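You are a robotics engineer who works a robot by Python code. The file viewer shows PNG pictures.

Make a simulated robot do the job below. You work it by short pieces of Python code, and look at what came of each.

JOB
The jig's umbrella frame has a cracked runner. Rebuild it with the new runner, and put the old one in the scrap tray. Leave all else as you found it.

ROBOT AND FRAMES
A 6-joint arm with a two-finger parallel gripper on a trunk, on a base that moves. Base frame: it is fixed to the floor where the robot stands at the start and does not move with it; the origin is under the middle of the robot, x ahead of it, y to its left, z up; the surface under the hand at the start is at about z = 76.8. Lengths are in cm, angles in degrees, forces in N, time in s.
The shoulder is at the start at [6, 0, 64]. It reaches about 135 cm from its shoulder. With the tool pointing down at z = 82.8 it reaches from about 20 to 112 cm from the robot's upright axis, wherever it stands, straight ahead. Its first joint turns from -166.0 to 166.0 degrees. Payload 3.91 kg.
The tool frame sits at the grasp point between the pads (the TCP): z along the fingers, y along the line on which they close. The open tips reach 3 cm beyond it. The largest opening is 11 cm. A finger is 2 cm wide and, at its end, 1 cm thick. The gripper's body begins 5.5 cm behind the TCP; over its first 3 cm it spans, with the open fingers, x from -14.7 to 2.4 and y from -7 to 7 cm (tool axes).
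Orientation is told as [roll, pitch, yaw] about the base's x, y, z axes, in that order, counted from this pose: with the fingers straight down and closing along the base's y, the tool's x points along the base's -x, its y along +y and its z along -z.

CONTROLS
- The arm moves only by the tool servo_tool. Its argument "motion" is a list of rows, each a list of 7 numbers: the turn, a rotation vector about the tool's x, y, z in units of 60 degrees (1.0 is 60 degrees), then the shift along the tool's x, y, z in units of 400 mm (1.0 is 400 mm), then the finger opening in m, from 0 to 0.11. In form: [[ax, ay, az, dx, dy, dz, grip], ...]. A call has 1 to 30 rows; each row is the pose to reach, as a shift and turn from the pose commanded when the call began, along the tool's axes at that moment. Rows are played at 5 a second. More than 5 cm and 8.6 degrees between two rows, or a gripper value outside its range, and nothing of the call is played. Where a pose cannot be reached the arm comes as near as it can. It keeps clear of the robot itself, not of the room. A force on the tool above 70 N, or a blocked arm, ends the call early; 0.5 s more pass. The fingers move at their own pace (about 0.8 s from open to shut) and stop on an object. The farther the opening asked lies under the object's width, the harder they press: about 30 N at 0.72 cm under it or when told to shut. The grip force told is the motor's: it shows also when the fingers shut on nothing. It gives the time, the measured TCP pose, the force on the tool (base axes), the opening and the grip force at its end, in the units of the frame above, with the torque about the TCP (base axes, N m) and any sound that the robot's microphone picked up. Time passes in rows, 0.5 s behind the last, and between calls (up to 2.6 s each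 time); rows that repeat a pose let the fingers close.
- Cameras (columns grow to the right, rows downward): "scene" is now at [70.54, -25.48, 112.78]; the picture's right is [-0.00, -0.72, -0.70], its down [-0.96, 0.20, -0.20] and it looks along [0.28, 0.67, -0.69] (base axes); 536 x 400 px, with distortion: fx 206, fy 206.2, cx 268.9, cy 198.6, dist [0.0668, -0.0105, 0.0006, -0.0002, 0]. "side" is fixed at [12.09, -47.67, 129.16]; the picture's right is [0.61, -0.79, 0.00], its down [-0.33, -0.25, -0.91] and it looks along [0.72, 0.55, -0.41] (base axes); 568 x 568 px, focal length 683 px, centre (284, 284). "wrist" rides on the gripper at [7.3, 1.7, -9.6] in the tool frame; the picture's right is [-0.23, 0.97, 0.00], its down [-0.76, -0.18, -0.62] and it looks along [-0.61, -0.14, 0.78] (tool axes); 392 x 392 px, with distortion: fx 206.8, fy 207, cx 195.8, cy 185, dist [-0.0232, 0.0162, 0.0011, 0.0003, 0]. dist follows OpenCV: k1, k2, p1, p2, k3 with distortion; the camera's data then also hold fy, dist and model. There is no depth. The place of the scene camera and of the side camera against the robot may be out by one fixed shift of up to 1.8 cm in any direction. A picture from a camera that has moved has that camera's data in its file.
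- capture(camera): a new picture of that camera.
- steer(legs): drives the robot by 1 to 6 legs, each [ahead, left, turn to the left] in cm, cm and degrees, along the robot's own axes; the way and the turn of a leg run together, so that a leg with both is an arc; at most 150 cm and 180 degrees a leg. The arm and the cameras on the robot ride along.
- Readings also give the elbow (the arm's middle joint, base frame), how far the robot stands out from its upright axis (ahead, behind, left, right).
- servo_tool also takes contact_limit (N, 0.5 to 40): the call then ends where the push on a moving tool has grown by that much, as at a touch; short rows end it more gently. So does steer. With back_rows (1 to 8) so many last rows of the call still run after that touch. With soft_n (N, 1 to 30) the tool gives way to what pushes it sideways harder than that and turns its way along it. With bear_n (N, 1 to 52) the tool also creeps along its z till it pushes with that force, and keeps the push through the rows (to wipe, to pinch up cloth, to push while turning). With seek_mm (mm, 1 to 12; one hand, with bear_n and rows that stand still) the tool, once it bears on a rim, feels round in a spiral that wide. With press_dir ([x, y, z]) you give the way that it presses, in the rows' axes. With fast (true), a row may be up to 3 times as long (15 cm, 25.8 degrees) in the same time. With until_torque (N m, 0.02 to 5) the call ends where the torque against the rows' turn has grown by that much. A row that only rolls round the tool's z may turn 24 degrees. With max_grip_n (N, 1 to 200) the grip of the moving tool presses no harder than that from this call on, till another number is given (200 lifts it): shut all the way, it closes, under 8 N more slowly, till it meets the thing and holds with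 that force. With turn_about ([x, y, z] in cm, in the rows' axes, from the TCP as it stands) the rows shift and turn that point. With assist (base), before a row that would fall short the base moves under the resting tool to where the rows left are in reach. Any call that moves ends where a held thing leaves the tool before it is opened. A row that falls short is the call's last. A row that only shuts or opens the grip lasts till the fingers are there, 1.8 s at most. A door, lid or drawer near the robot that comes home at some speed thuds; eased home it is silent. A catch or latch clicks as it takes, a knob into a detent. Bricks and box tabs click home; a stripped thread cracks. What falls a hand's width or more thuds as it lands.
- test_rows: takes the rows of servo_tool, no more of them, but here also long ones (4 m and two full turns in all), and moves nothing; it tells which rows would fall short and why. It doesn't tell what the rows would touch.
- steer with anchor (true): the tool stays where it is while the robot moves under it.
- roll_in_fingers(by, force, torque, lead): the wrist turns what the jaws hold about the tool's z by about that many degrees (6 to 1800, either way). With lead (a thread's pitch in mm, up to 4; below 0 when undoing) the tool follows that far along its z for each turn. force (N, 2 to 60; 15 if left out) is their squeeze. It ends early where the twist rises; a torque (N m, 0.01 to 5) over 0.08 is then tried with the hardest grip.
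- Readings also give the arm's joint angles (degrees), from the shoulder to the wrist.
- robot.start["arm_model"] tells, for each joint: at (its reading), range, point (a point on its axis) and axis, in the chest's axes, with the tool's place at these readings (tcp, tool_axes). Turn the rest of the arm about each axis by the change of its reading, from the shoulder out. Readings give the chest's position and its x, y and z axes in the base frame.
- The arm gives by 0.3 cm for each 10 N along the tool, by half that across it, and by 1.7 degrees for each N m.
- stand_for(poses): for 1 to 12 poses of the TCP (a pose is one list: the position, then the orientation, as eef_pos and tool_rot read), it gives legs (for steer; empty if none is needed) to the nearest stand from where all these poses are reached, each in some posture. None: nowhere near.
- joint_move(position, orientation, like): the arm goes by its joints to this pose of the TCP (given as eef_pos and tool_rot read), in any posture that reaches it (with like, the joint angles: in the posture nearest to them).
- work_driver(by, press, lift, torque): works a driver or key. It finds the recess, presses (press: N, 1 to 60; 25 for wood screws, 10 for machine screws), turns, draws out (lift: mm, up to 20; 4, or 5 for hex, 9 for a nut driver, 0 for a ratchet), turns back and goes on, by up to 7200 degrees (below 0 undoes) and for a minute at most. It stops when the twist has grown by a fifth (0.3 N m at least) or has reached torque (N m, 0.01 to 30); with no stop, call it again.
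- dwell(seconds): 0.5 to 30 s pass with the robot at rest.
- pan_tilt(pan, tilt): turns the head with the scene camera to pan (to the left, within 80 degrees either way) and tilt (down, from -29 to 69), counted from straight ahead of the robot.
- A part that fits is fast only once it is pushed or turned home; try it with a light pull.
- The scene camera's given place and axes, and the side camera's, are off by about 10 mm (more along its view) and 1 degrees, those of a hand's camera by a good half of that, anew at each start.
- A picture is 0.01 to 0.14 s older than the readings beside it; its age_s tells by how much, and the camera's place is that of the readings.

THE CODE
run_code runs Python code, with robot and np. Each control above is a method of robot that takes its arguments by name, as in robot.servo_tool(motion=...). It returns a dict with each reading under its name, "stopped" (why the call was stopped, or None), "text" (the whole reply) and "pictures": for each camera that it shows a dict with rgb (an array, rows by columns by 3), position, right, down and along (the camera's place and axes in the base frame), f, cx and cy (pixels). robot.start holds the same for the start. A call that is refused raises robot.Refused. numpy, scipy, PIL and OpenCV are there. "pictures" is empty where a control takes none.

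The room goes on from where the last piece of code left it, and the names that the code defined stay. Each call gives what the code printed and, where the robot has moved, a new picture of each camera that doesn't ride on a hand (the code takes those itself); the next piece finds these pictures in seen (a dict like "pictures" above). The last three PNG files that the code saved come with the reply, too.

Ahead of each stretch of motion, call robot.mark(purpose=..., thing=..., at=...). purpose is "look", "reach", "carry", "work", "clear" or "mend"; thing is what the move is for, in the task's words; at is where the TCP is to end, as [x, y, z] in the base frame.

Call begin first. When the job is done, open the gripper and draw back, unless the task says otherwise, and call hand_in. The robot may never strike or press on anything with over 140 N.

Request:
begin()

```text
The code runs in /workdir/runs/start0.
clock: 0.0
eef_pos: [56.18, -33.02, 107.69]
tool_rot: [0.0, 0.0, 0.0]
contact_force: [0.9, 0.2, 0.5]
wrist_torque: [0.03, -0.01, 0.02]
finger_gap: 10.98
grip_force: 0.0
joint angles: [33.6, 0.5, 0.0, 88.9, 0.0, 90.5, -33.6]
elbow: [10.32, -2.93, 122.95]
robot x, y, heading: [-0.14, 0.09, 0.3]
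stands out: [71.1, 30.5, 30.5, 40.2]
chest position: [6.1, -0.0, 63.91]
chest axes: [[1.0, 0.0, -0.0027], [0.0, 1.0, 0.0012], [0.0027, -0.0012, 1.0]]
head pan, tilt: [44.2, -16.5]
at 0 s; pictures: scene, side
```

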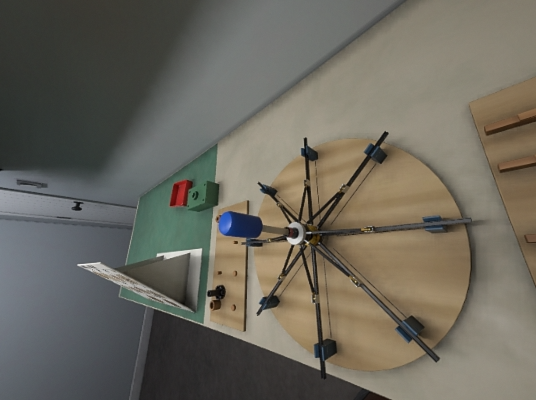

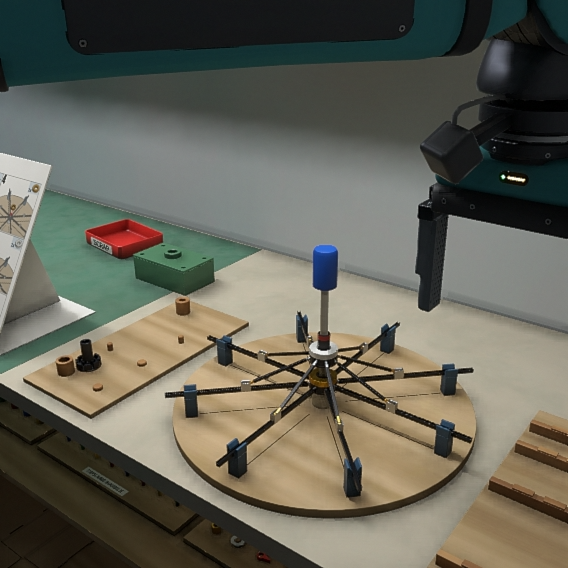

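```python
import os, json
from PIL import Image
print(os.getcwd(), os.listdir('.'))
s=robot.start
for k,v in s.items():
    if k!='pictures': print(k, v)
for k,v in s['pictures'].items():
    print(k, {a:b for a,b in v.items() if a!='rgb'})
print([m for m in dir(robot) if not m.startswith('_')])
def save(im,name,scale=2,box=None):
    I=Image.fromarray(np.asarray(im).astype(np.uint8))
    if box: I=I.crop(box)
    I=I.resize((int(I.width*scale),int(I.height*scale)),Image.LANCZOS)
    I.save(name)
w=robot.capture(camera='wrist')
print({a:b for a,b in w['pictures']['wrist'].items() if a!='rgb'})
save(w['pictures']['wrist']['rgb'],'w.png',2.5)
save(s['pictures']['side']['rgb'],'side.png',2)
save(s['pictures']['scene']['rgb'],'scene.png',2.5)
```

```text
/workdir/runs/start0 ['now.json', '.link', '.new', '.mark', '.shown', 'printed.txt', 'pics']
stopped None
text clock: 0.0
eef_pos: [56.18, -33.02, 107.69]
tool_rot: [0.0, 0.0, 0.0]
contact_force: [0.9, 0.2, 0.5]
wrist_torque: [0.03, -0.01, 0.02]
finger_gap: 10.98
grip_force: 0.0
joint angles: [33.6, 0.5, 0.0, 88.9, 0.0, 90.5, -33.6]
elbow: [10.32, -2.93, 122.95]
robot x, y, heading: [-0.14, 0.09, 0.3]
stands out: [71.1, 30.5, 30.5, 40.2]
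chest position: [6.1, -0.0, 63.91]
chest axes: [[1.0, 0.0, -0.0027], [0.0, 1.0, 0.0012], [0.0027, -0.0012, 1.0]]
head pan, tilt: [44.2, -16.5]
clock 0.0
eef_pos [56.18, -33.02, 107.69]
tool_rot [0.0, 0.0, 0.0]
contact_force [0.9, 0.2, 0.5]
wrist_torque [0.03, -0.01, 0.02]
finger_gap 10.98
grip_force 0.0
joint angles [33.6, 0.5, 0.0, 88.9, 0.0, 90.5, -33.6]
elbow [10.32, -2.93, 122.95]
robot x, y, heading [-0.14, 0.09, 0.3]
stands out [71.1, 30.5, 30.5, 40.2]
chest position [6.1, -0.0, 63.91]
chest axes [[1.0, 0.0, -0.0027], [0.0, 1.0, 0.0012], [0.0027, -0.0012, 1.0]]
head pan, tilt [44.2, -16.5]
arm_model {'at': [33.58, 0.48, 0.0, 88.86, 0.05, 90.55, -33.56], 'range': [[-164.0, 164.0], [-84.0, 118.0], [0.0, 0.0], [2.0, 147.0], [-164.0, 164.0], [-115.0, 115.0], [-172.0, 172.0]], 'point': [[-0.13, 0.06, -14.93], [-0.17, 0.07, 0.07], [-0.1, 0.01, 17.85], [3.93, -2.69, 59.32], [18.46, -12.34, 64.2], [49.46, -32.92, 64.73], [49.49, -32.93, 57.73]], 'axis': [[0.0027, -0.0012, -1.0], [0.5531, 0.8331, 0.0005], [0.0, 0.0, 0.0], [0.5531, 0.8331, 0.0005], [0.833, -0.553, 0.0144], [0.5531, 0.8331, 0.0014], [0.0048, -0.0015, -1.0]], 'slides': [False, False, False, False, False, False, False], 'tcp': [49.56, -32.95, 44.23], 'tool_axes': [[-1.0, 0.0003, -0.0048], [0.0003, 1.0, -0.0015], [0.0048, -0.0015, -1.0]]}
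scene {'position': array([ 70.54, -25.48, 112.78]), 'right': array([-7.000e-04, -7.167e-01, -6.974e-01]), 'down': array([-0.9589,  0.1983, -0.2029]), 'along': array([ 0.2838,  0.6686, -0.6874]), 'f': 206.0, 'cx': 268.9, 'cy': 198.6, 'fy': 206.2, 'dist': array([ 0.0668, -0.0105,  0.0006, -0.0002,  0.    ]), 'model': 'radial', 'age_s': 0.123}
wrist {'position': array([ 48.89, -31.62, 117.18]), 'right': array([2.277e-01, 9.738e-01, 5.000e-04]), 'down': array([ 0.7621, -0.1784,  0.6223]), 'along': array([ 0.6061, -0.1413, -0.7827]), 'f': 206.8, 'cx': 195.8, 'cy': 185.0, 'fy': 207.0, 'dist': array([-0.0232,  0.0162,  0.0011,  0.0003,  0.    ]), 'model': 'radial', 'age_s': 0.11}
side {'position': array([ 12.09, -47.67, 129.16]), 'right': array([ 0.6084, -0.7936,  0.    ]), 'down': array([-0.3276, -0.2512, -0.9108]), 'along': array([ 0.7229,  0.5541, -0.4128]), 'f': 683.4, 'cx': 284.0, 'cy': 284.0, 'age_s': 0.113}
['Refused', 'start']
{'position': array([ 48.89, -31.62, 117.18]), 'right': array([2.277e-01, 9.738e-01, 5.000e-04]), 'down': array([ 0.7621, -0.1784,  0.6223]), 'along': array([ 0.6061, -0.1413, -0.7827]), 'f': 206.8, 'cx': 195.8, 'cy': 185.0, 'fy': 207.0, 'dist': array([-0.0232,  0.0162,  0.0011,  0.0003,  0.    ]), 'model': 'radial', 'age_s': 0.11}
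at 0 s; pictures: w.png, side.png, scene.png
```

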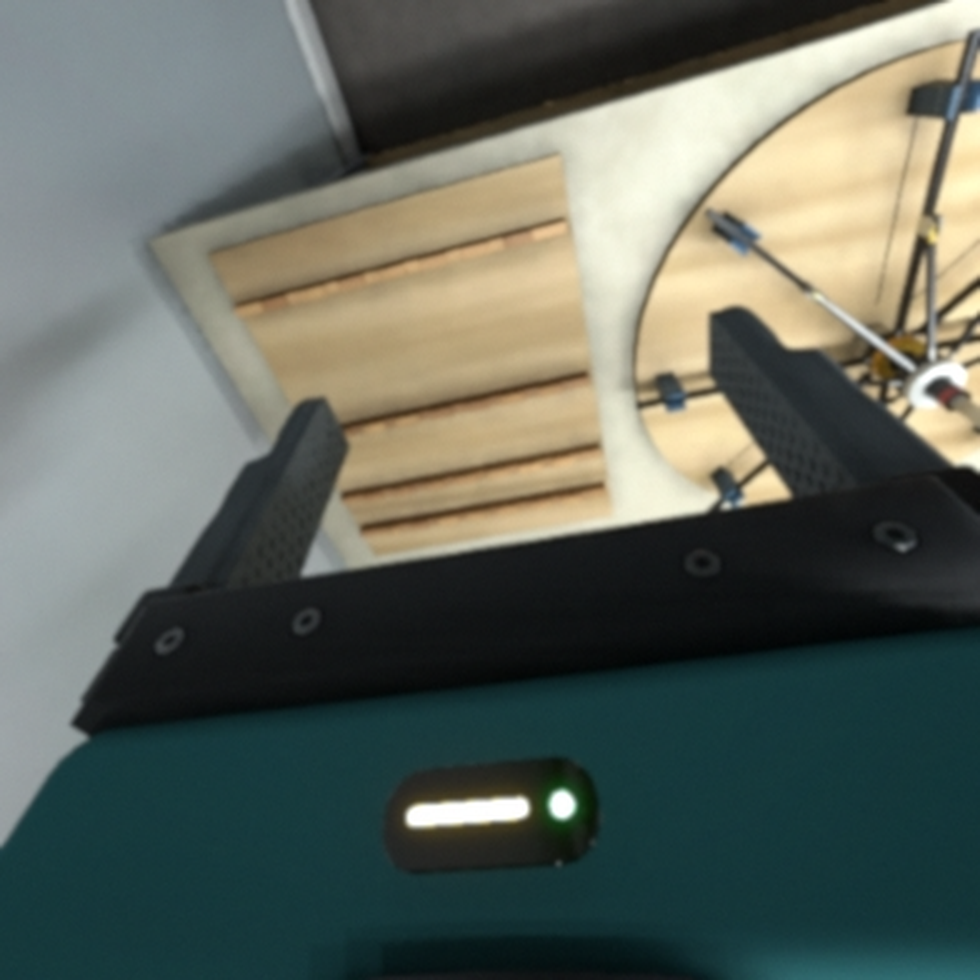

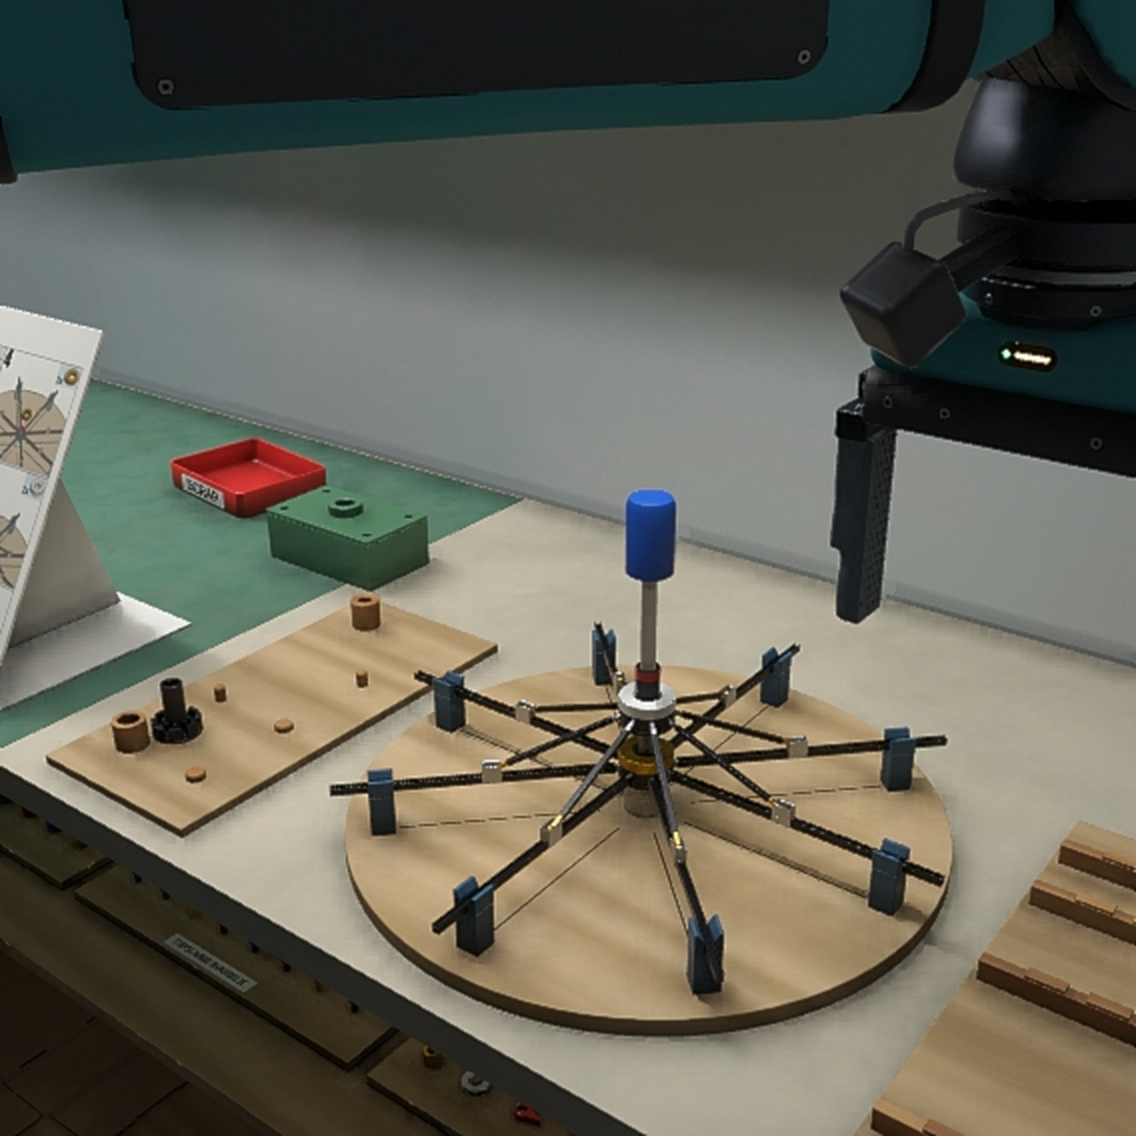

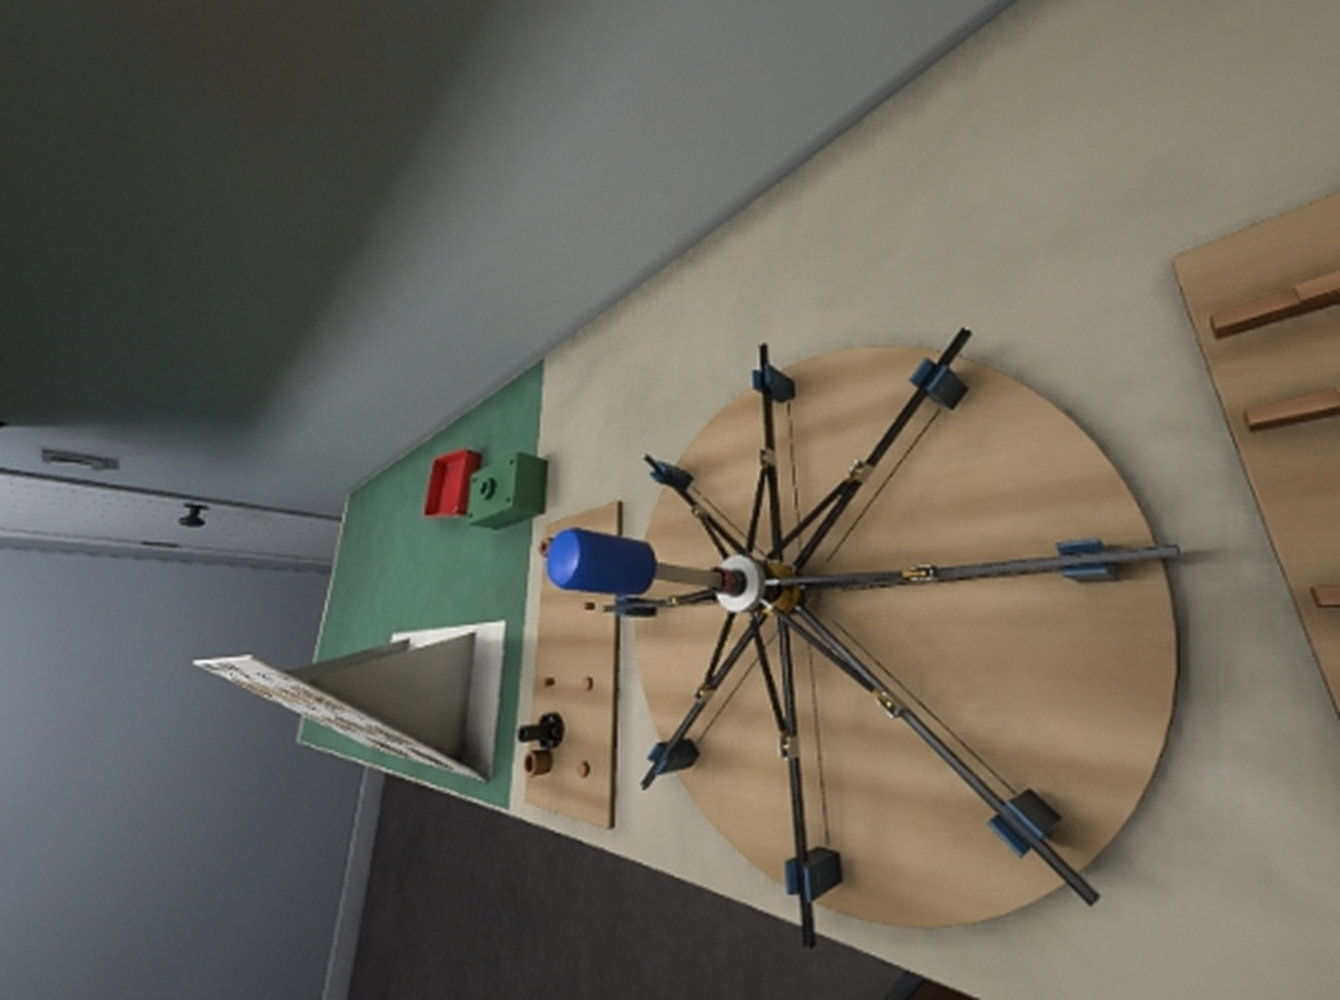

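```python
def cap(cam,n=4):
    ims=[];p=None
    for i in range(n):
        p=robot.capture(camera=cam)['pictures'][cam]
        ims.append(p['rgb'].astype(float))
    p=dict(p); p['rgb']=np.mean(ims,0)
    return p
sd=cap('side',8); sc=cap('scene',8)
S0=sd; C0=sc
save(sd['rgb'],'a.png',7,(255,235,405,425))
save(sd['rgb'],'b.png',5,(0,200,260,430))
save(sc['rgb'],'c.png',8,(260,175,400,295))
```

```text
at 0 s; pictures: a.png, b.png, c.png
```

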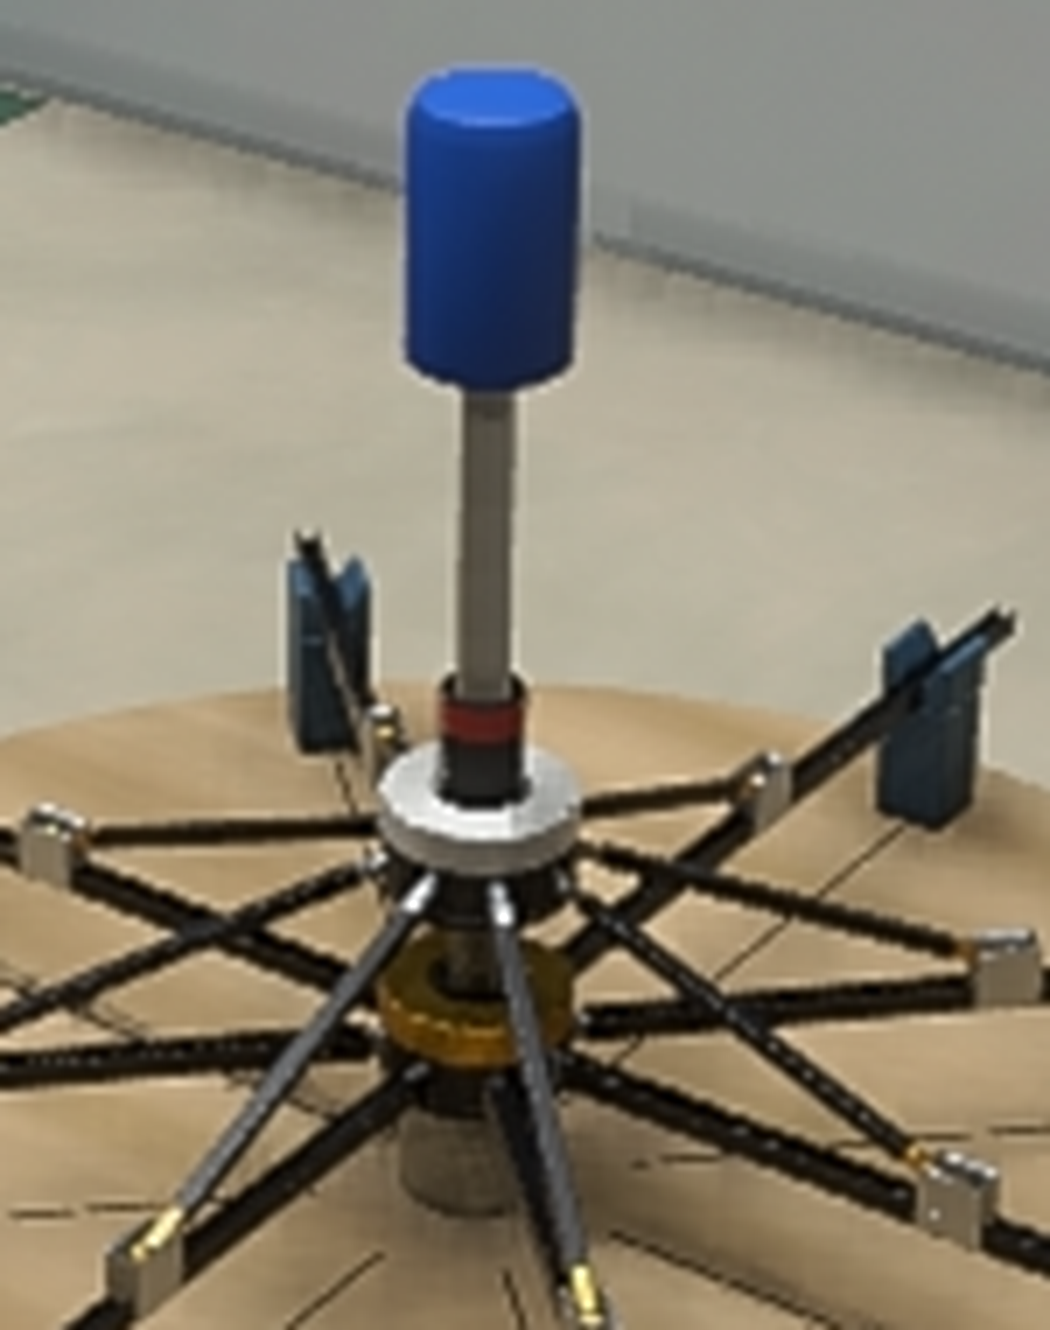

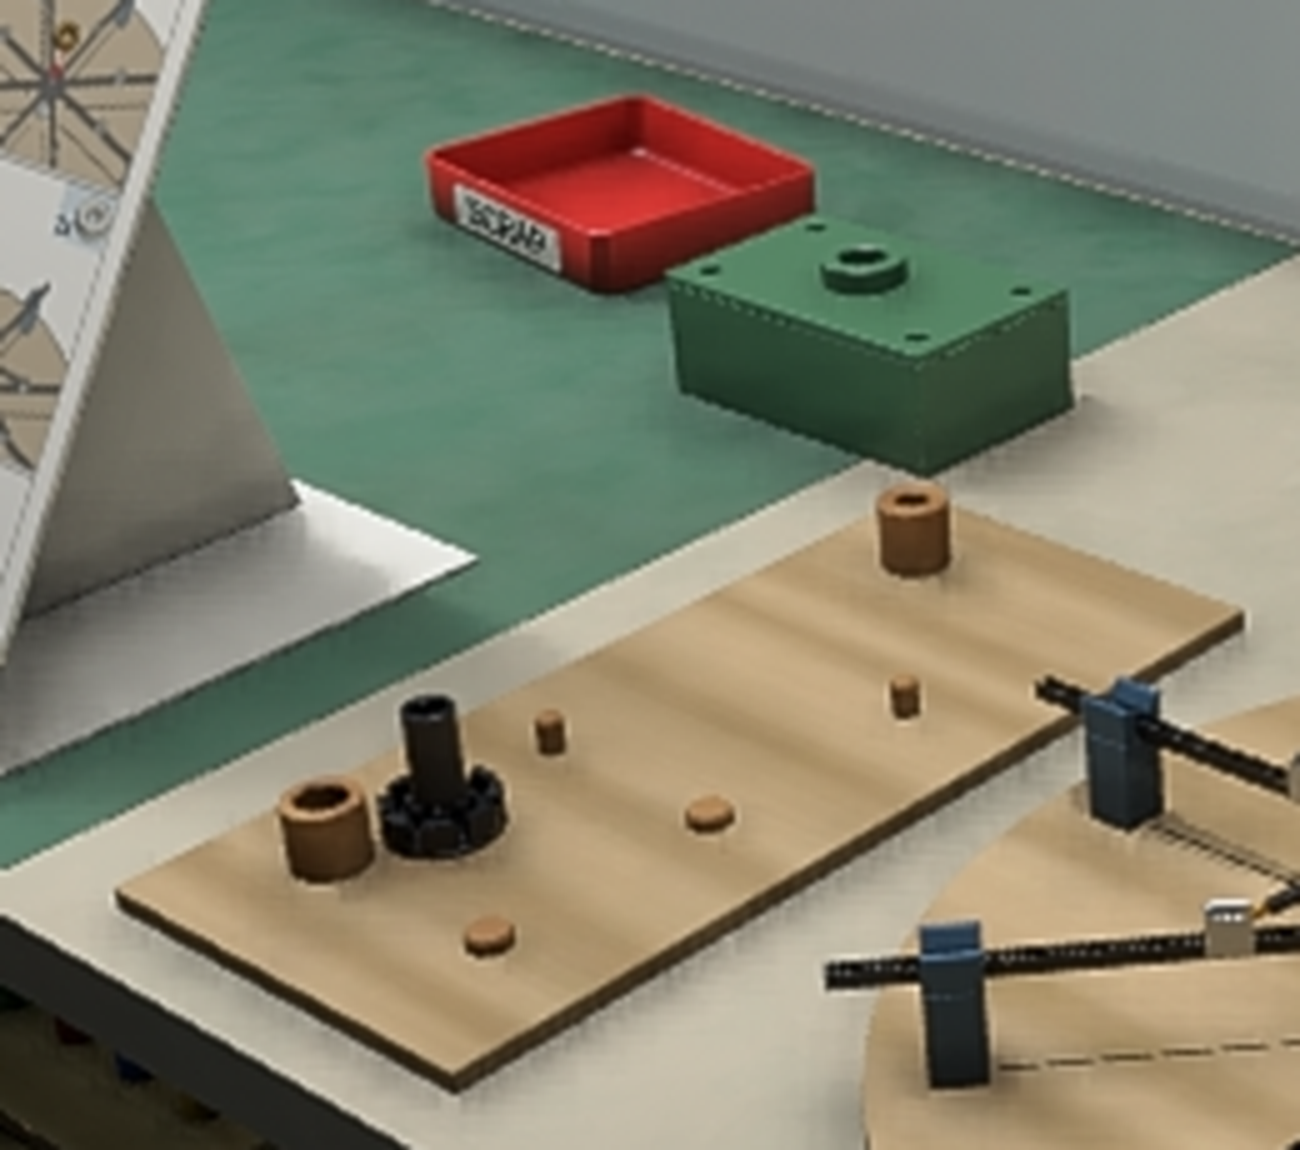

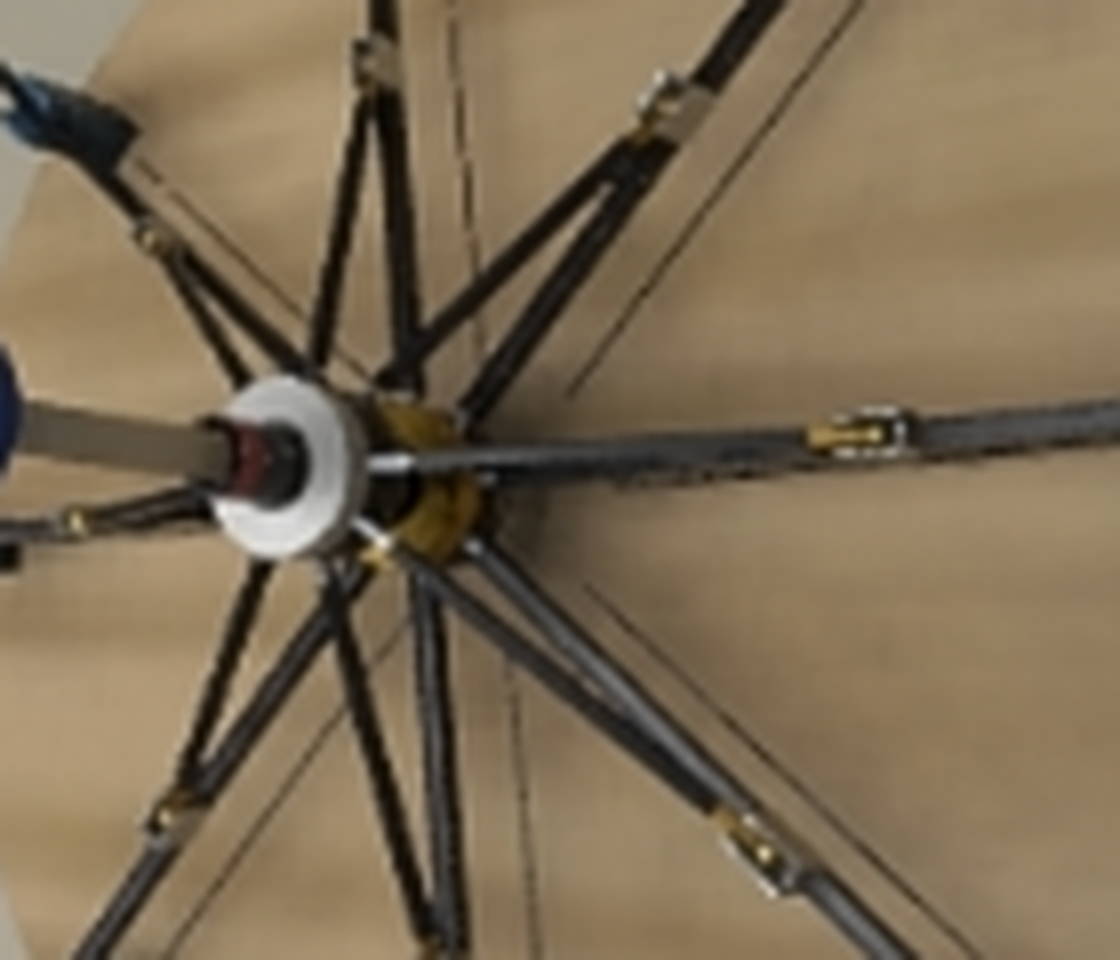

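```python
import cv2
from scipy.spatial.transform import Rotation as Rot
from scipy.optimize import least_squares
np.set_printoptions(precision=2,suppress=True,linewidth=160)
def K(p): return np.array([[p['f'],0,p['cx']],[0,p.get('fy',p['f']),p['cy']],[0,0,1.]])
def Dd(p): return np.array(p.get('dist',np.zeros(5)),float)
def Rc(p):
    M=np.array([p['right'],p['down'],p['along']],float)
    u,s,vt=np.linalg.svd(M); return u@vt
def ray(p,uv):
    n=cv2.undistortPointsIter(np.array([[uv]],float),K(p),Dd(p),None,None,(3,50,1e-9))[0,0]
    d=Rc(p).T@np.array([n[0],n[1],1.]); return np.array(p['position'],float),d/np.linalg.norm(d)
def proj(p,X):
    X=np.atleast_2d(np.array(X,float)); c=(X-np.array(p['position']))@Rc(p).T
    uv,_=cv2.projectPoints(c,np.zeros(3),np.zeros(3),K(p),Dd(p)); return uv[:,0,:]
def onz(p,uv,z):
    o,d=ray(p,uv); return o+d*(z-o[2])/d[2]
def tri(*obs):
    A=np.zeros((3,3));b=np.zeros(3);rs=[]
    for p,uv in obs:
        o,d=ray(p,uv);M=np.eye(3)-np.outer(d,d);A+=M;b+=M@o;rs.append((o,M))
    X=np.linalg.solve(A,b); return X,np.array([np.linalg.norm(M@(X-o)) for o,M in rs])
pts={'handle top':((325.5,248.5),(225,223.5)),
'newrunner top':((85.8,342),(209,293.5)),
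'tray FR top':((120,246),(189.5,181)),
'green boss':((172.5,251.5),(195,195.5)),
'board corner near R':((91,415),(245,330.5)),
'board corner far R':((248.5,323),(248,201)),
'card top R':((51,165),(78,265)),
'white ring':((323.5,351),(295.5,233)),
'cup':((65,359.5),(212,305)),
'rib tip -y':((471,439),(471,220)),
}
for k,(a,b) in pts.items(): print(k,*tri((S0,a),(C0,b)))
for k,uv in {'tray':(125,245),'green':(185,295),'card foot':(95,312),'card foot2':(0,352),'bench edge':(0,385),'bench edge2':(300,555),'rack':(540,411),'disc near':(330,513)}.items(): print(k,onz(S0,uv,76.8))
save(S0['rgb'],'a.png',6,(0,140,110,370))
save(S0['rgb'],'b.png',4,(0,380,300,568))
```

```text
handle top [74.42 -6.04 99.82] [0.02 0.02]
newrunner top [62.5  26.48 81.5 ] [0.02 0.02]
tray FR top [111.88  79.36  67.75] [0.69 0.69]
green boss [91.18 38.27 83.03] [0.42 0.42]
board corner near R [55.31 16.93 77.14] [0.04 0.04]
board corner far R [85.74 15.96 78.27] [0.01 0.01]
card top R [ 69.73  39.32 105.05] [1.37 1.37]
white ring [74.65 -5.74 86.03] [0.29 0.29]
cup [59.5  27.59 79.64] [0.02 0.02]
rib tip -y [ 75.11 -25.5   81.12] [0.49 0.49]
tray [99.15 61.61 76.8 ]
green [89.19 33.79 76.8 ]
card foot [75.04 41.12 76.8 ]
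card foot2 [57.58 41.66 76.8 ]
bench edge [52.42 33.32 76.8 ]
bench edge2 [ 53.17 -18.18  76.8 ]
rack [ 92.14 -28.77  76.8 ]
disc near [ 59.78 -17.29  76.8 ]
at 0 s; pictures: a.png, b.png
```

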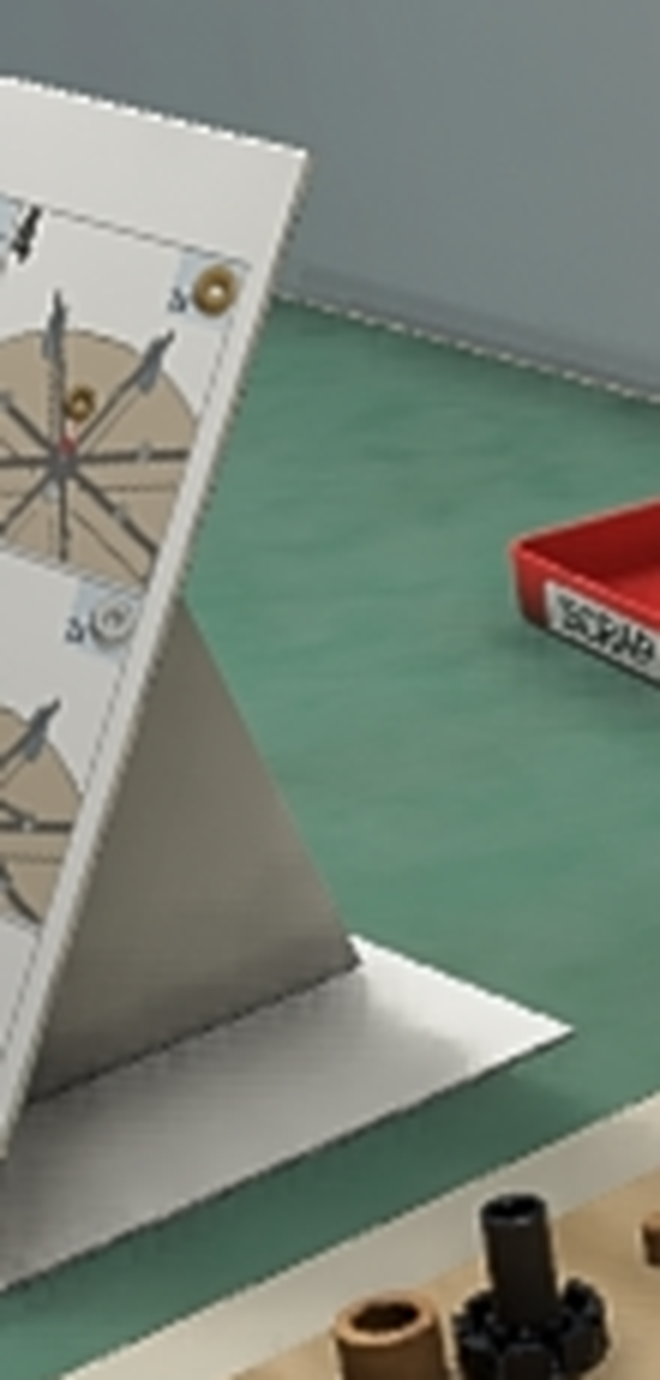

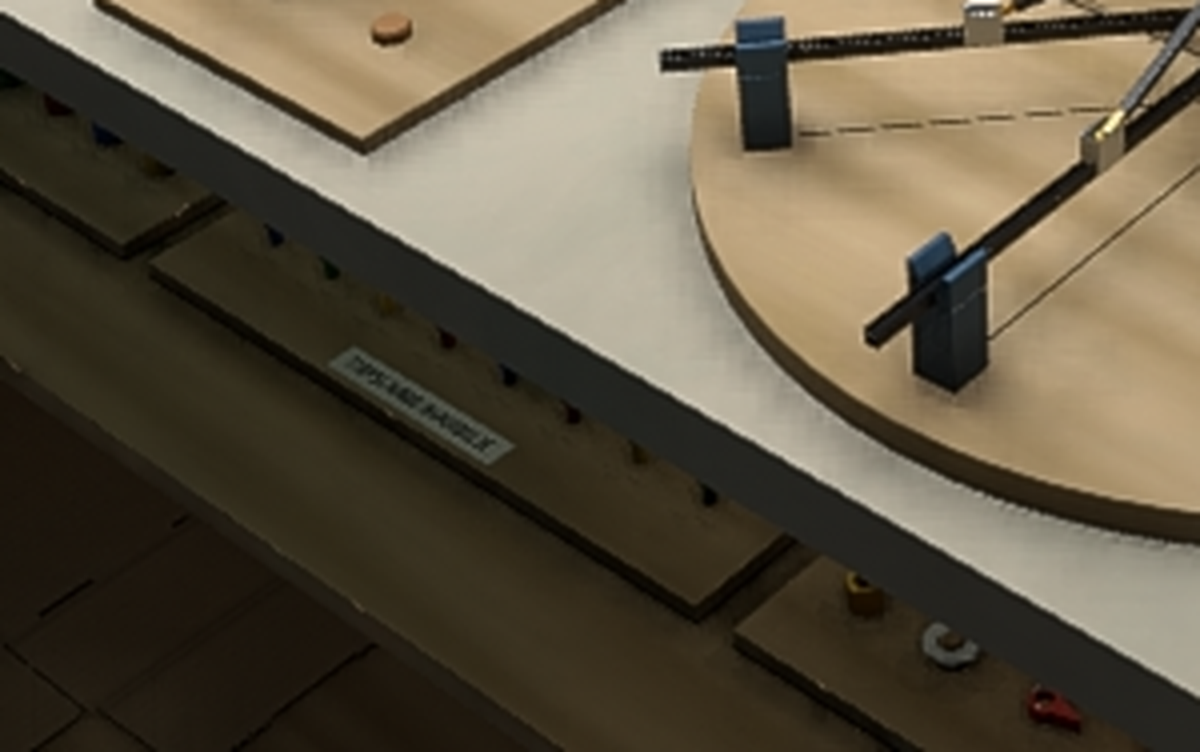

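```python
R0=np.diag([-1.,1,-1])
def Rm(rpy): return Rot.from_euler('xyz',rpy,degrees=True).as_matrix()@R0
def rpy(R): return Rot.from_matrix(R@R0.T).as_euler('xyz',degrees=True)
for uv in [(77,265),(100.5,262.5)]: print(onz(C0,uv,105), onz(C0,uv,103))
for uv in [(195,311.5),(201.5,249),(157,254),(119,297),(140,197),(217,143.5),(204,323.5)]: print(uv,onz(C0,uv,76.8))
save(C0['rgb'],'a.png',7,(60,160,260,340))
class St: pass
st=St(); st.p=np.array(robot.start['eef_pos'],float); st.R=Rm(robot.start['tool_rot']); st.g=0.11; st.last=robot.start
def rows_for(poses):
    out=[]
    for p,R,g in poses:
        rv=Rot.from_matrix(st.R.T@R).as_rotvec(degrees=True)/60
        d=st.R.T@(np.array(p)-st.p)/40
        out.append([*map(float,rv),*map(float,d),float(g)])
    return out
def test(poses):
    r=robot.test_rows(motion=rows_for(poses)); print(r['text'])
test([((40,20,108),Rm((0,-25,0)),0.11),((38,52,96),Rm((0,-40,0)),0.11)])
```

```text
[ 70.01  55.17 105.  ] [ 69.88  75.91 103.  ]
[ 70.52  24.47 105.  ] [ 70.52  37.31 103.  ]
(195, 311.5) [55.71 41.34 76.8 ]
(201.5, 249) [74.22 41.33 76.8 ]
(157, 254) [73.69 81.53 76.8 ]
(119, 297) [ 51.6  128.98  76.8 ]
(140, 197) [110.96 127.69  76.8 ]
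(217, 143.5) [112.68  36.79  76.8 ]
(204, 323.5) [53.52 35.47 76.8 ]
every row is in reach
at 0 s; pictures: scene, side, a.png
```

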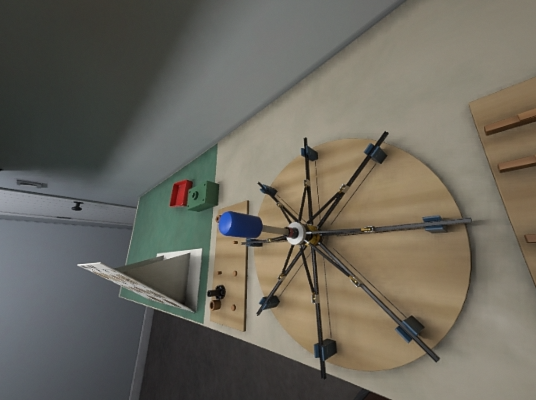

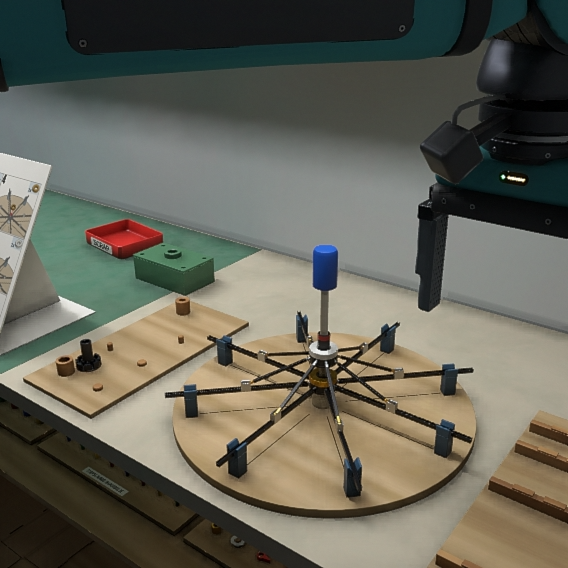

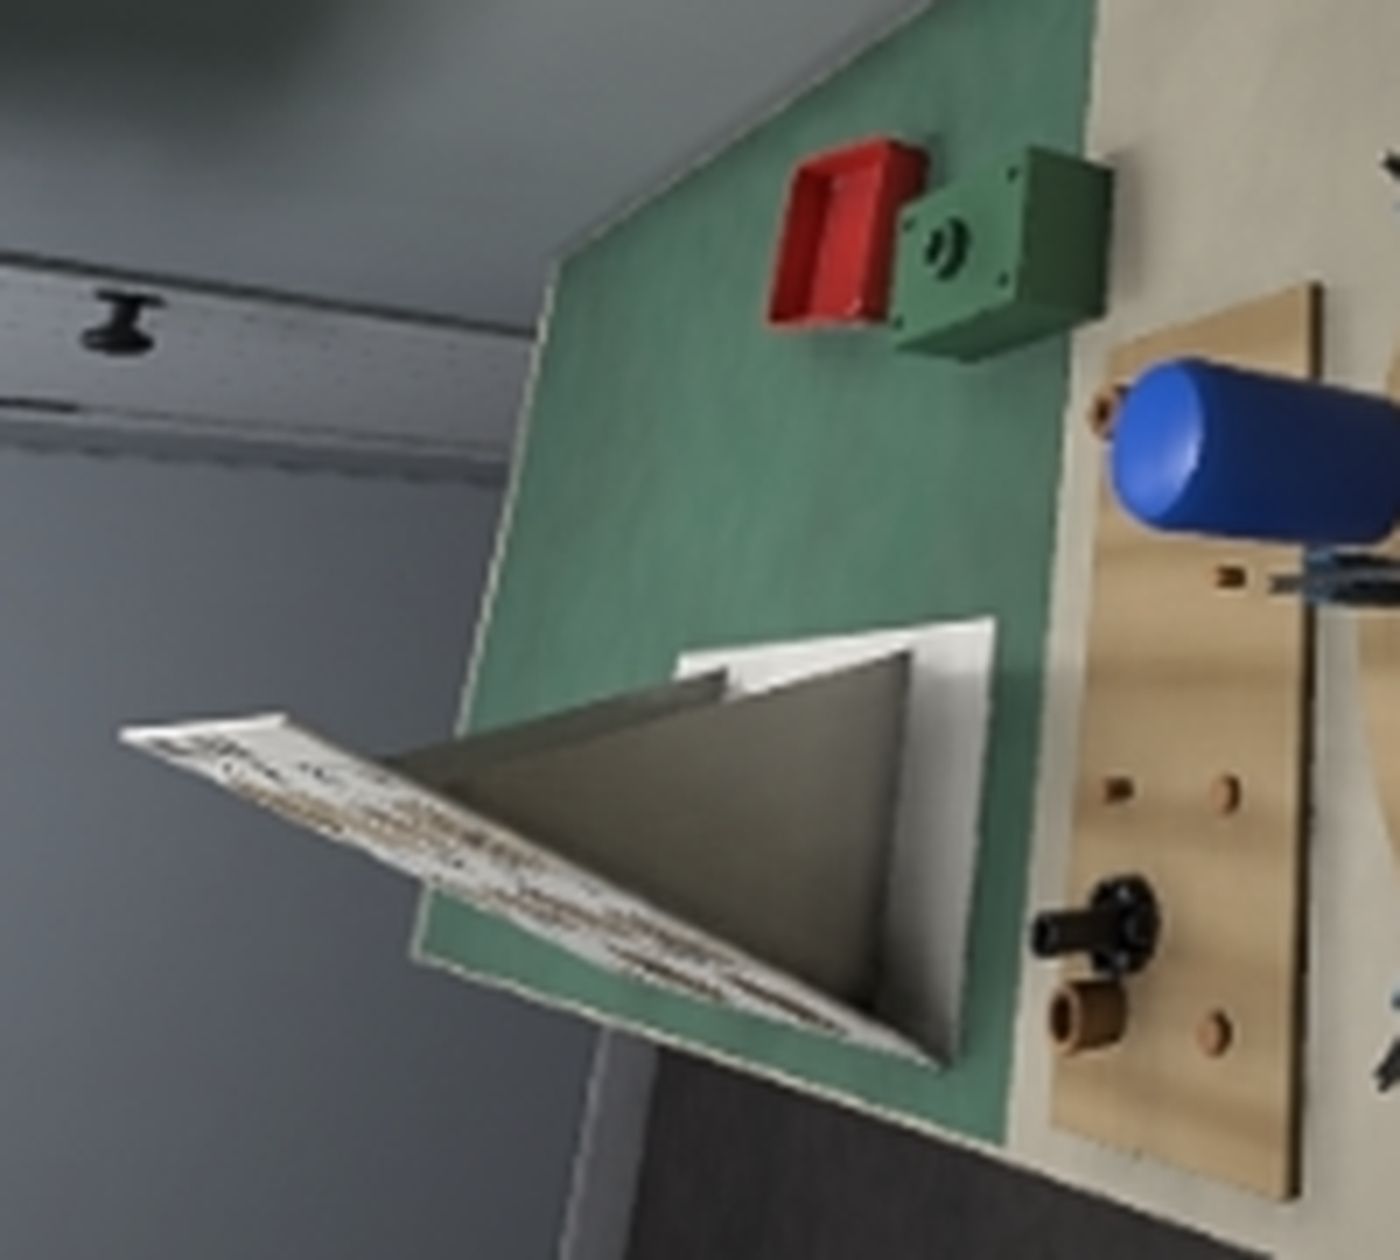

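```python
from scipy.interpolate import PchipInterpolator, CubicSpline
from scipy.spatial.transform import Slerp
def sync(r=None):
    r=r or st.last
    st.p=np.array(r['eef_pos'],float); st.R=Rm(r['tool_rot'])
def brief(r):
    print('t',r.get('clock'),'pos',r.get('eef_pos'),'rot',r.get('tool_rot'),'F',r.get('contact_force'),'T',r.get('wrist_torque'),'gap',r.get('finger_gap'),'gf',r.get('grip_force'),'stop',r.get('stopped'))
    known=('clock','eef_pos','tool_rot','contact_force','wrist_torque','finger_gap','grip_force','joint angles','elbow','robot x','stands out','chest','head pan')
    for l in r['text'].split('\n'):
        if not l.startswith(known): print('   |',l)
def play(poses,quiet=False,**kw):
    r=robot.servo_tool(motion=rows_for(poses),**kw); st.last=r
    if r.get('stopped') or 'bear_n' in kw or 'soft_n' in kw: sync(r)
    else: st.p=np.array(poses[-1][0],float); st.R=poses[-1][1]
    st.g=poses[-1][2]
    if not quiet: brief(r)
    return r
def path(wps,v=4.2,w=7.5,acc=1.5,vend=None,blend=2.0):
    # wps: list of (p,R,g); rounded corners, eased ends
    P=[st.p]+[np.array(x[0],float) for x in wps]; Rs=[st.R]+[x[1] for x in wps]; G=[st.g]+[x[2] for x in wps]
    L=[max(np.linalg.norm(P[i+1]-P[i]), np.degrees(Rot.from_matrix(Rs[i].T@Rs[i+1]).magnitude())*v/w,1e-3) for i in range(len(wps))]
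    s=np.r_[0,np.cumsum(L)]; sl=Slerp(s,Rot.from_matrix(np.array(Rs))); P=np.array(P)
    def pos(u):
        for i in range(1,len(s)-1):
            b=min(blend,0.45*L[i-1],0.45*L[i])
            if abs(u-s[i])<b:
                t=(u-s[i]+b)/(2*b); A=P[i]+(P[i-1]-P[i])*b/L[i-1]; B=P[i]+(P[i+1]-P[i])*b/L[i]
                return (1-t)**2*A+2*t*(1-t)*P[i]+t*t*B
        return np.array([np.interp(u,s,P[:,k]) for k in range(3)])
    uu=np.linspace(0,s[-1],801); um=(uu[1:]+uu[:-1])/2
    ae=acc if vend is None else vend
    vel=np.minimum(v,np.minimum(np.sqrt(2*acc*um),np.sqrt(2*ae*(s[-1]-um))))
    tt=np.r_[0,np.cumsum(np.diff(uu)/vel)]; n=max(1,int(np.ceil(tt[-1])))
    us=np.interp(np.arange(1,n+1)*tt[-1]/n,tt,uu); us[-1]=s[-1]
    return [(pos(u),sl(min(u,s[-1])).as_matrix(),float(np.interp(u,s,G))) for u in us]
def go(wps,v=4.2,w=7.5,acc=1.5,vend=None,blend=2.0,**kw):
    ps=path(wps,v,w,acc,vend,blend); r=None
    while ps:
        r=play(ps[:30],**kw); ps=ps[30:]
        if r.get('stopped'): break
    return r
robot.mark(purpose='look',thing='instruction card for the umbrella frame',at=[39,53.5,87])
r=go([((44,12,106),Rm((0,-18,0)),0.11),((39,53.5,87),Rm((0,-40,0)),0.11)],v=4.6,blend=20)
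print(r['joint angles'])
p=r['pictures']; print(p.keys()); print({k:v for k,v in p['scene'].items() if k!='rgb'})
r=robot.pan_tilt(pan=0,tilt=-22); brief(r)
c=cap('scene',8); print({k:v for k,v in c.items() if k!='rgb'})
save(c['rgb'],'a.png',3)
```

```text
t 5.8 pos [38.84, 53.34, 87.12] rot [-0.1, -39.8, 0.0] F [-0.3, 0.6, 0.6] T [0.0, -0.01, 0.0] gap 10.98 gf 0.0 stop None
   | joints allow a turn about the tool's z of: [80.0, -260.0]
[-69.9, 1.0, 0.0, 115.4, -45.6, 57.4, 93.4]
dict_keys([])
Traceback (most recent call last):
  File "code5", line 46, in <module>
    p=r['pictures']; print(p.keys()); print({k:v for k,v in p['scene'].items() if k!='rgb'})
                                                            ~^^^^^^^^^
KeyError: 'scene'
at 6 s; pictures: scene, side
```

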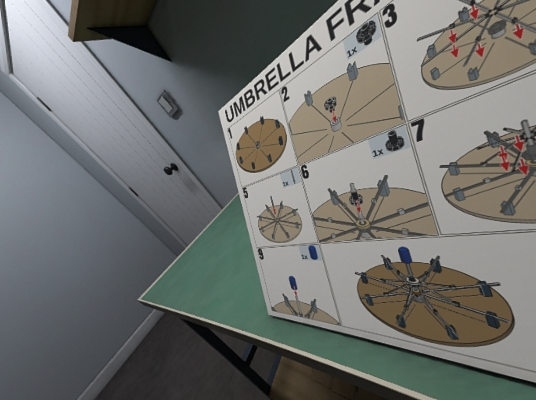

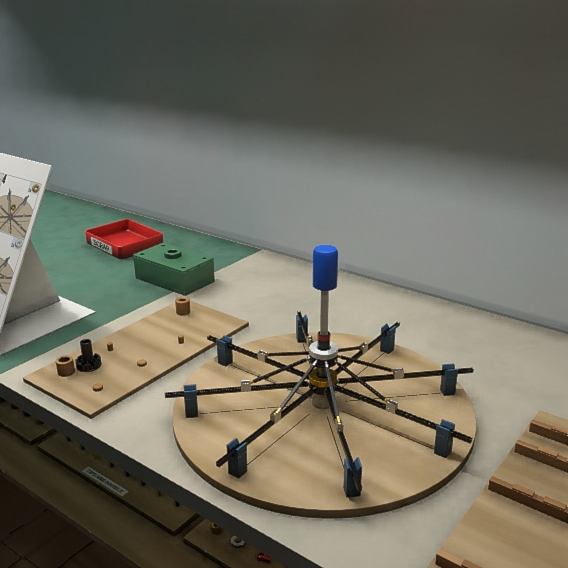

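```python
cA=cap('scene',8); print({k:v for k,v in cA.items() if k!='rgb'})
r=robot.pan_tilt(pan=0,tilt=-18); brief(r); st.last=r
c=cap('scene',8); print({k:v for k,v in c.items() if k!='rgb'}); cB=c
save(c['rgb'],'a.png',3)
```

```text
{'position': array([ 46.61,  61.18, 100.2 ]), 'right': array([ 0.45, -0.72, -0.53]), 'down': array([-0.61,  0.2 , -0.77]), 'along': array([ 0.66,  0.67, -0.35]), 'f': 206.0, 'cx': 268.9, 'cy': 198.6, 'fy': 206.2, 'dist': array([ 0.07, -0.01,  0.  , -0.  ,  0.  ]), 'model': 'radial', 'age_s': 0.12}
t 7.3 pos [38.84, 53.33, 87.12] rot [-0.1, -39.8, 0.0] F [0.1, -0.3, 0.6] T [0.01, 0.02, 0.04] gap 10.98 gf 0.1 stop None
{'position': array([48.74, 53.47, 98.1 ]), 'right': array([ 0., -1., -0.]), 'down': array([-0.53, -0.  , -0.85]), 'along': array([ 0.85,  0.  , -0.53]), 'f': 206.0, 'cx': 268.9, 'cy': 198.6, 'fy': 206.2, 'dist': array([ 0.07, -0.01,  0.  , -0.  ,  0.  ]), 'model': 'radial', 'age_s': 0.096}
at 7 s; pictures: scene, side, a.png
```

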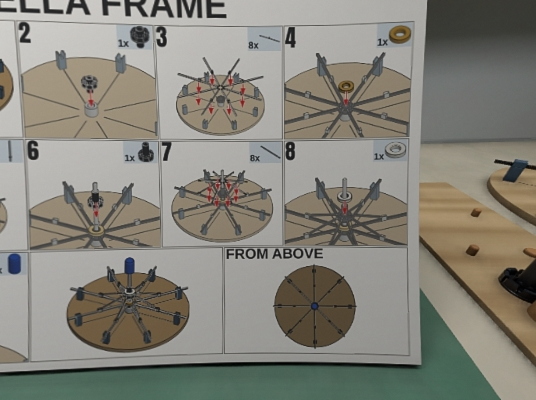

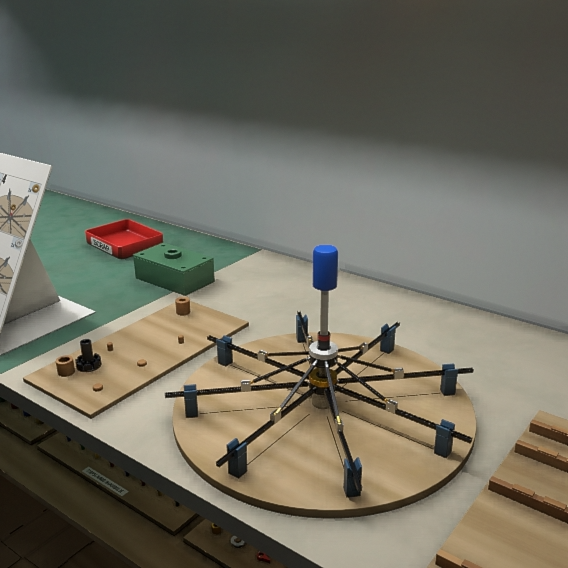

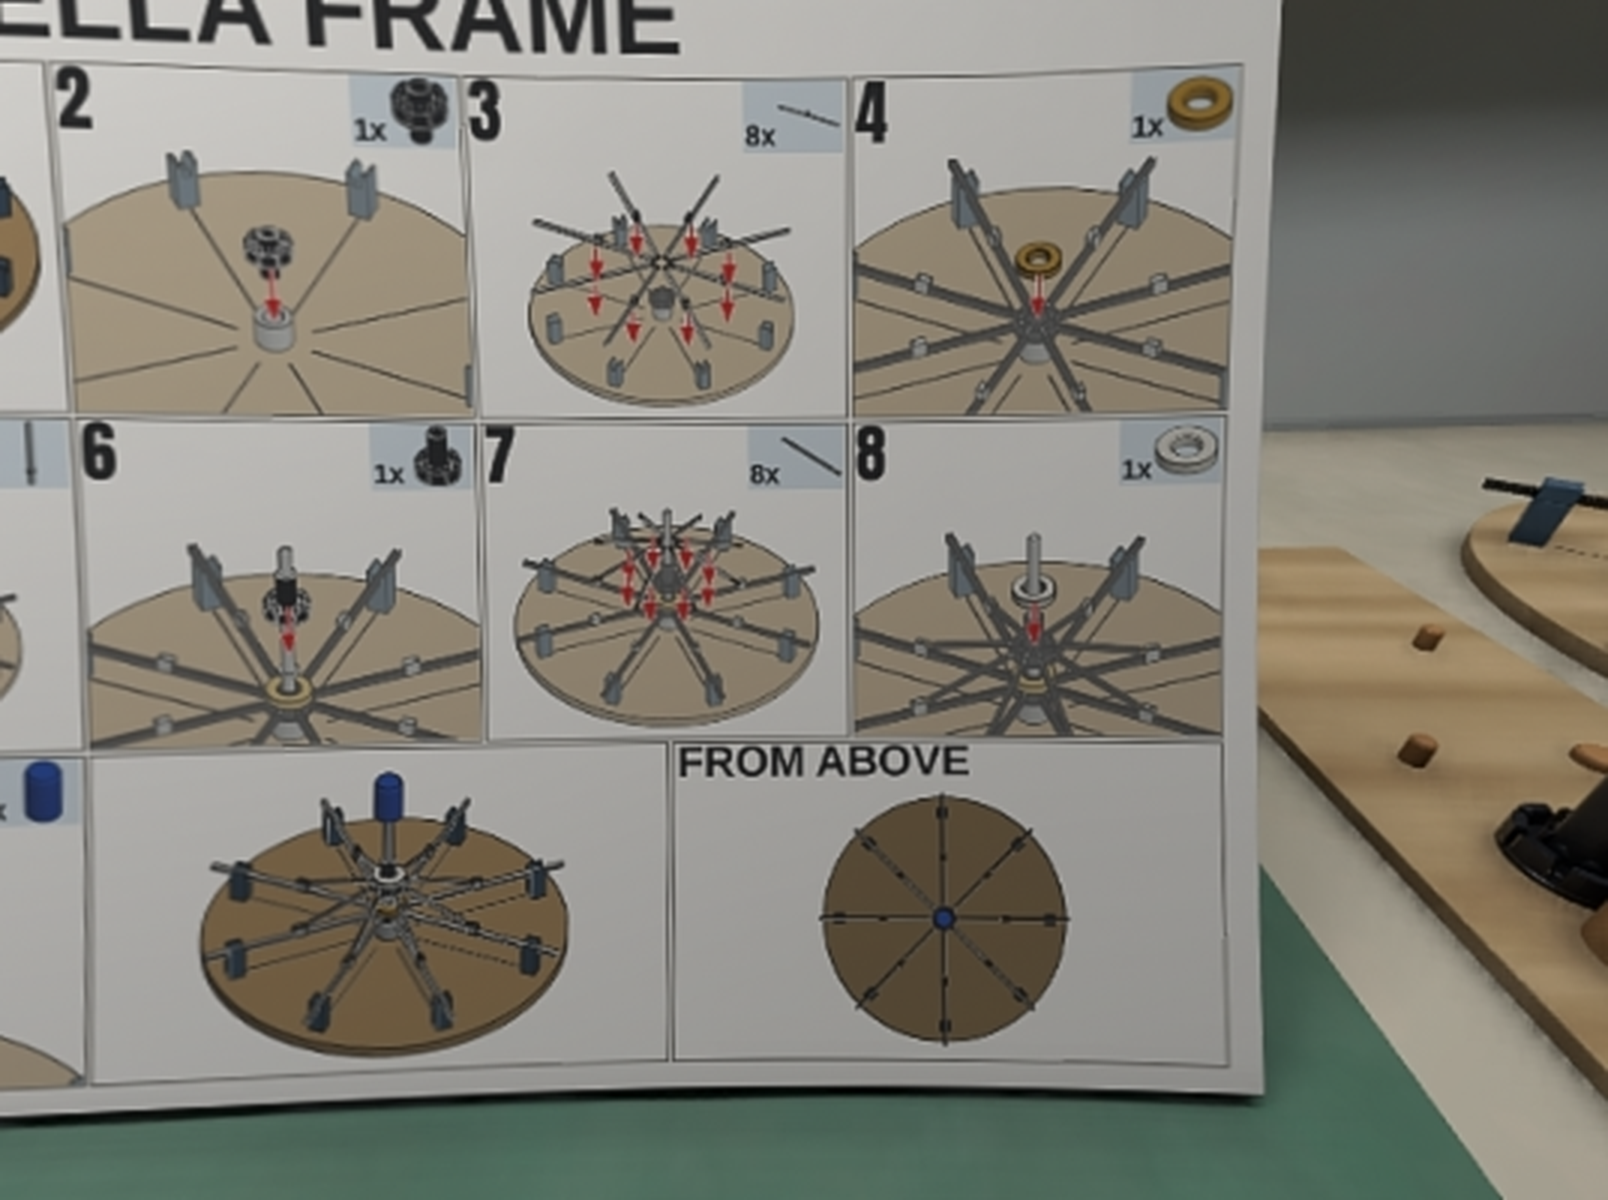

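```python
save(cB['rgb'],'a.png',6,(20,135,290,255))
save(cB['rgb'],'b.png',7,(270,20,420,255))
save(cA['rgb'],'c.png',5,(215,60,470,340))
```

```text
at 7 s; pictures: a.png, b.png, c.png
```

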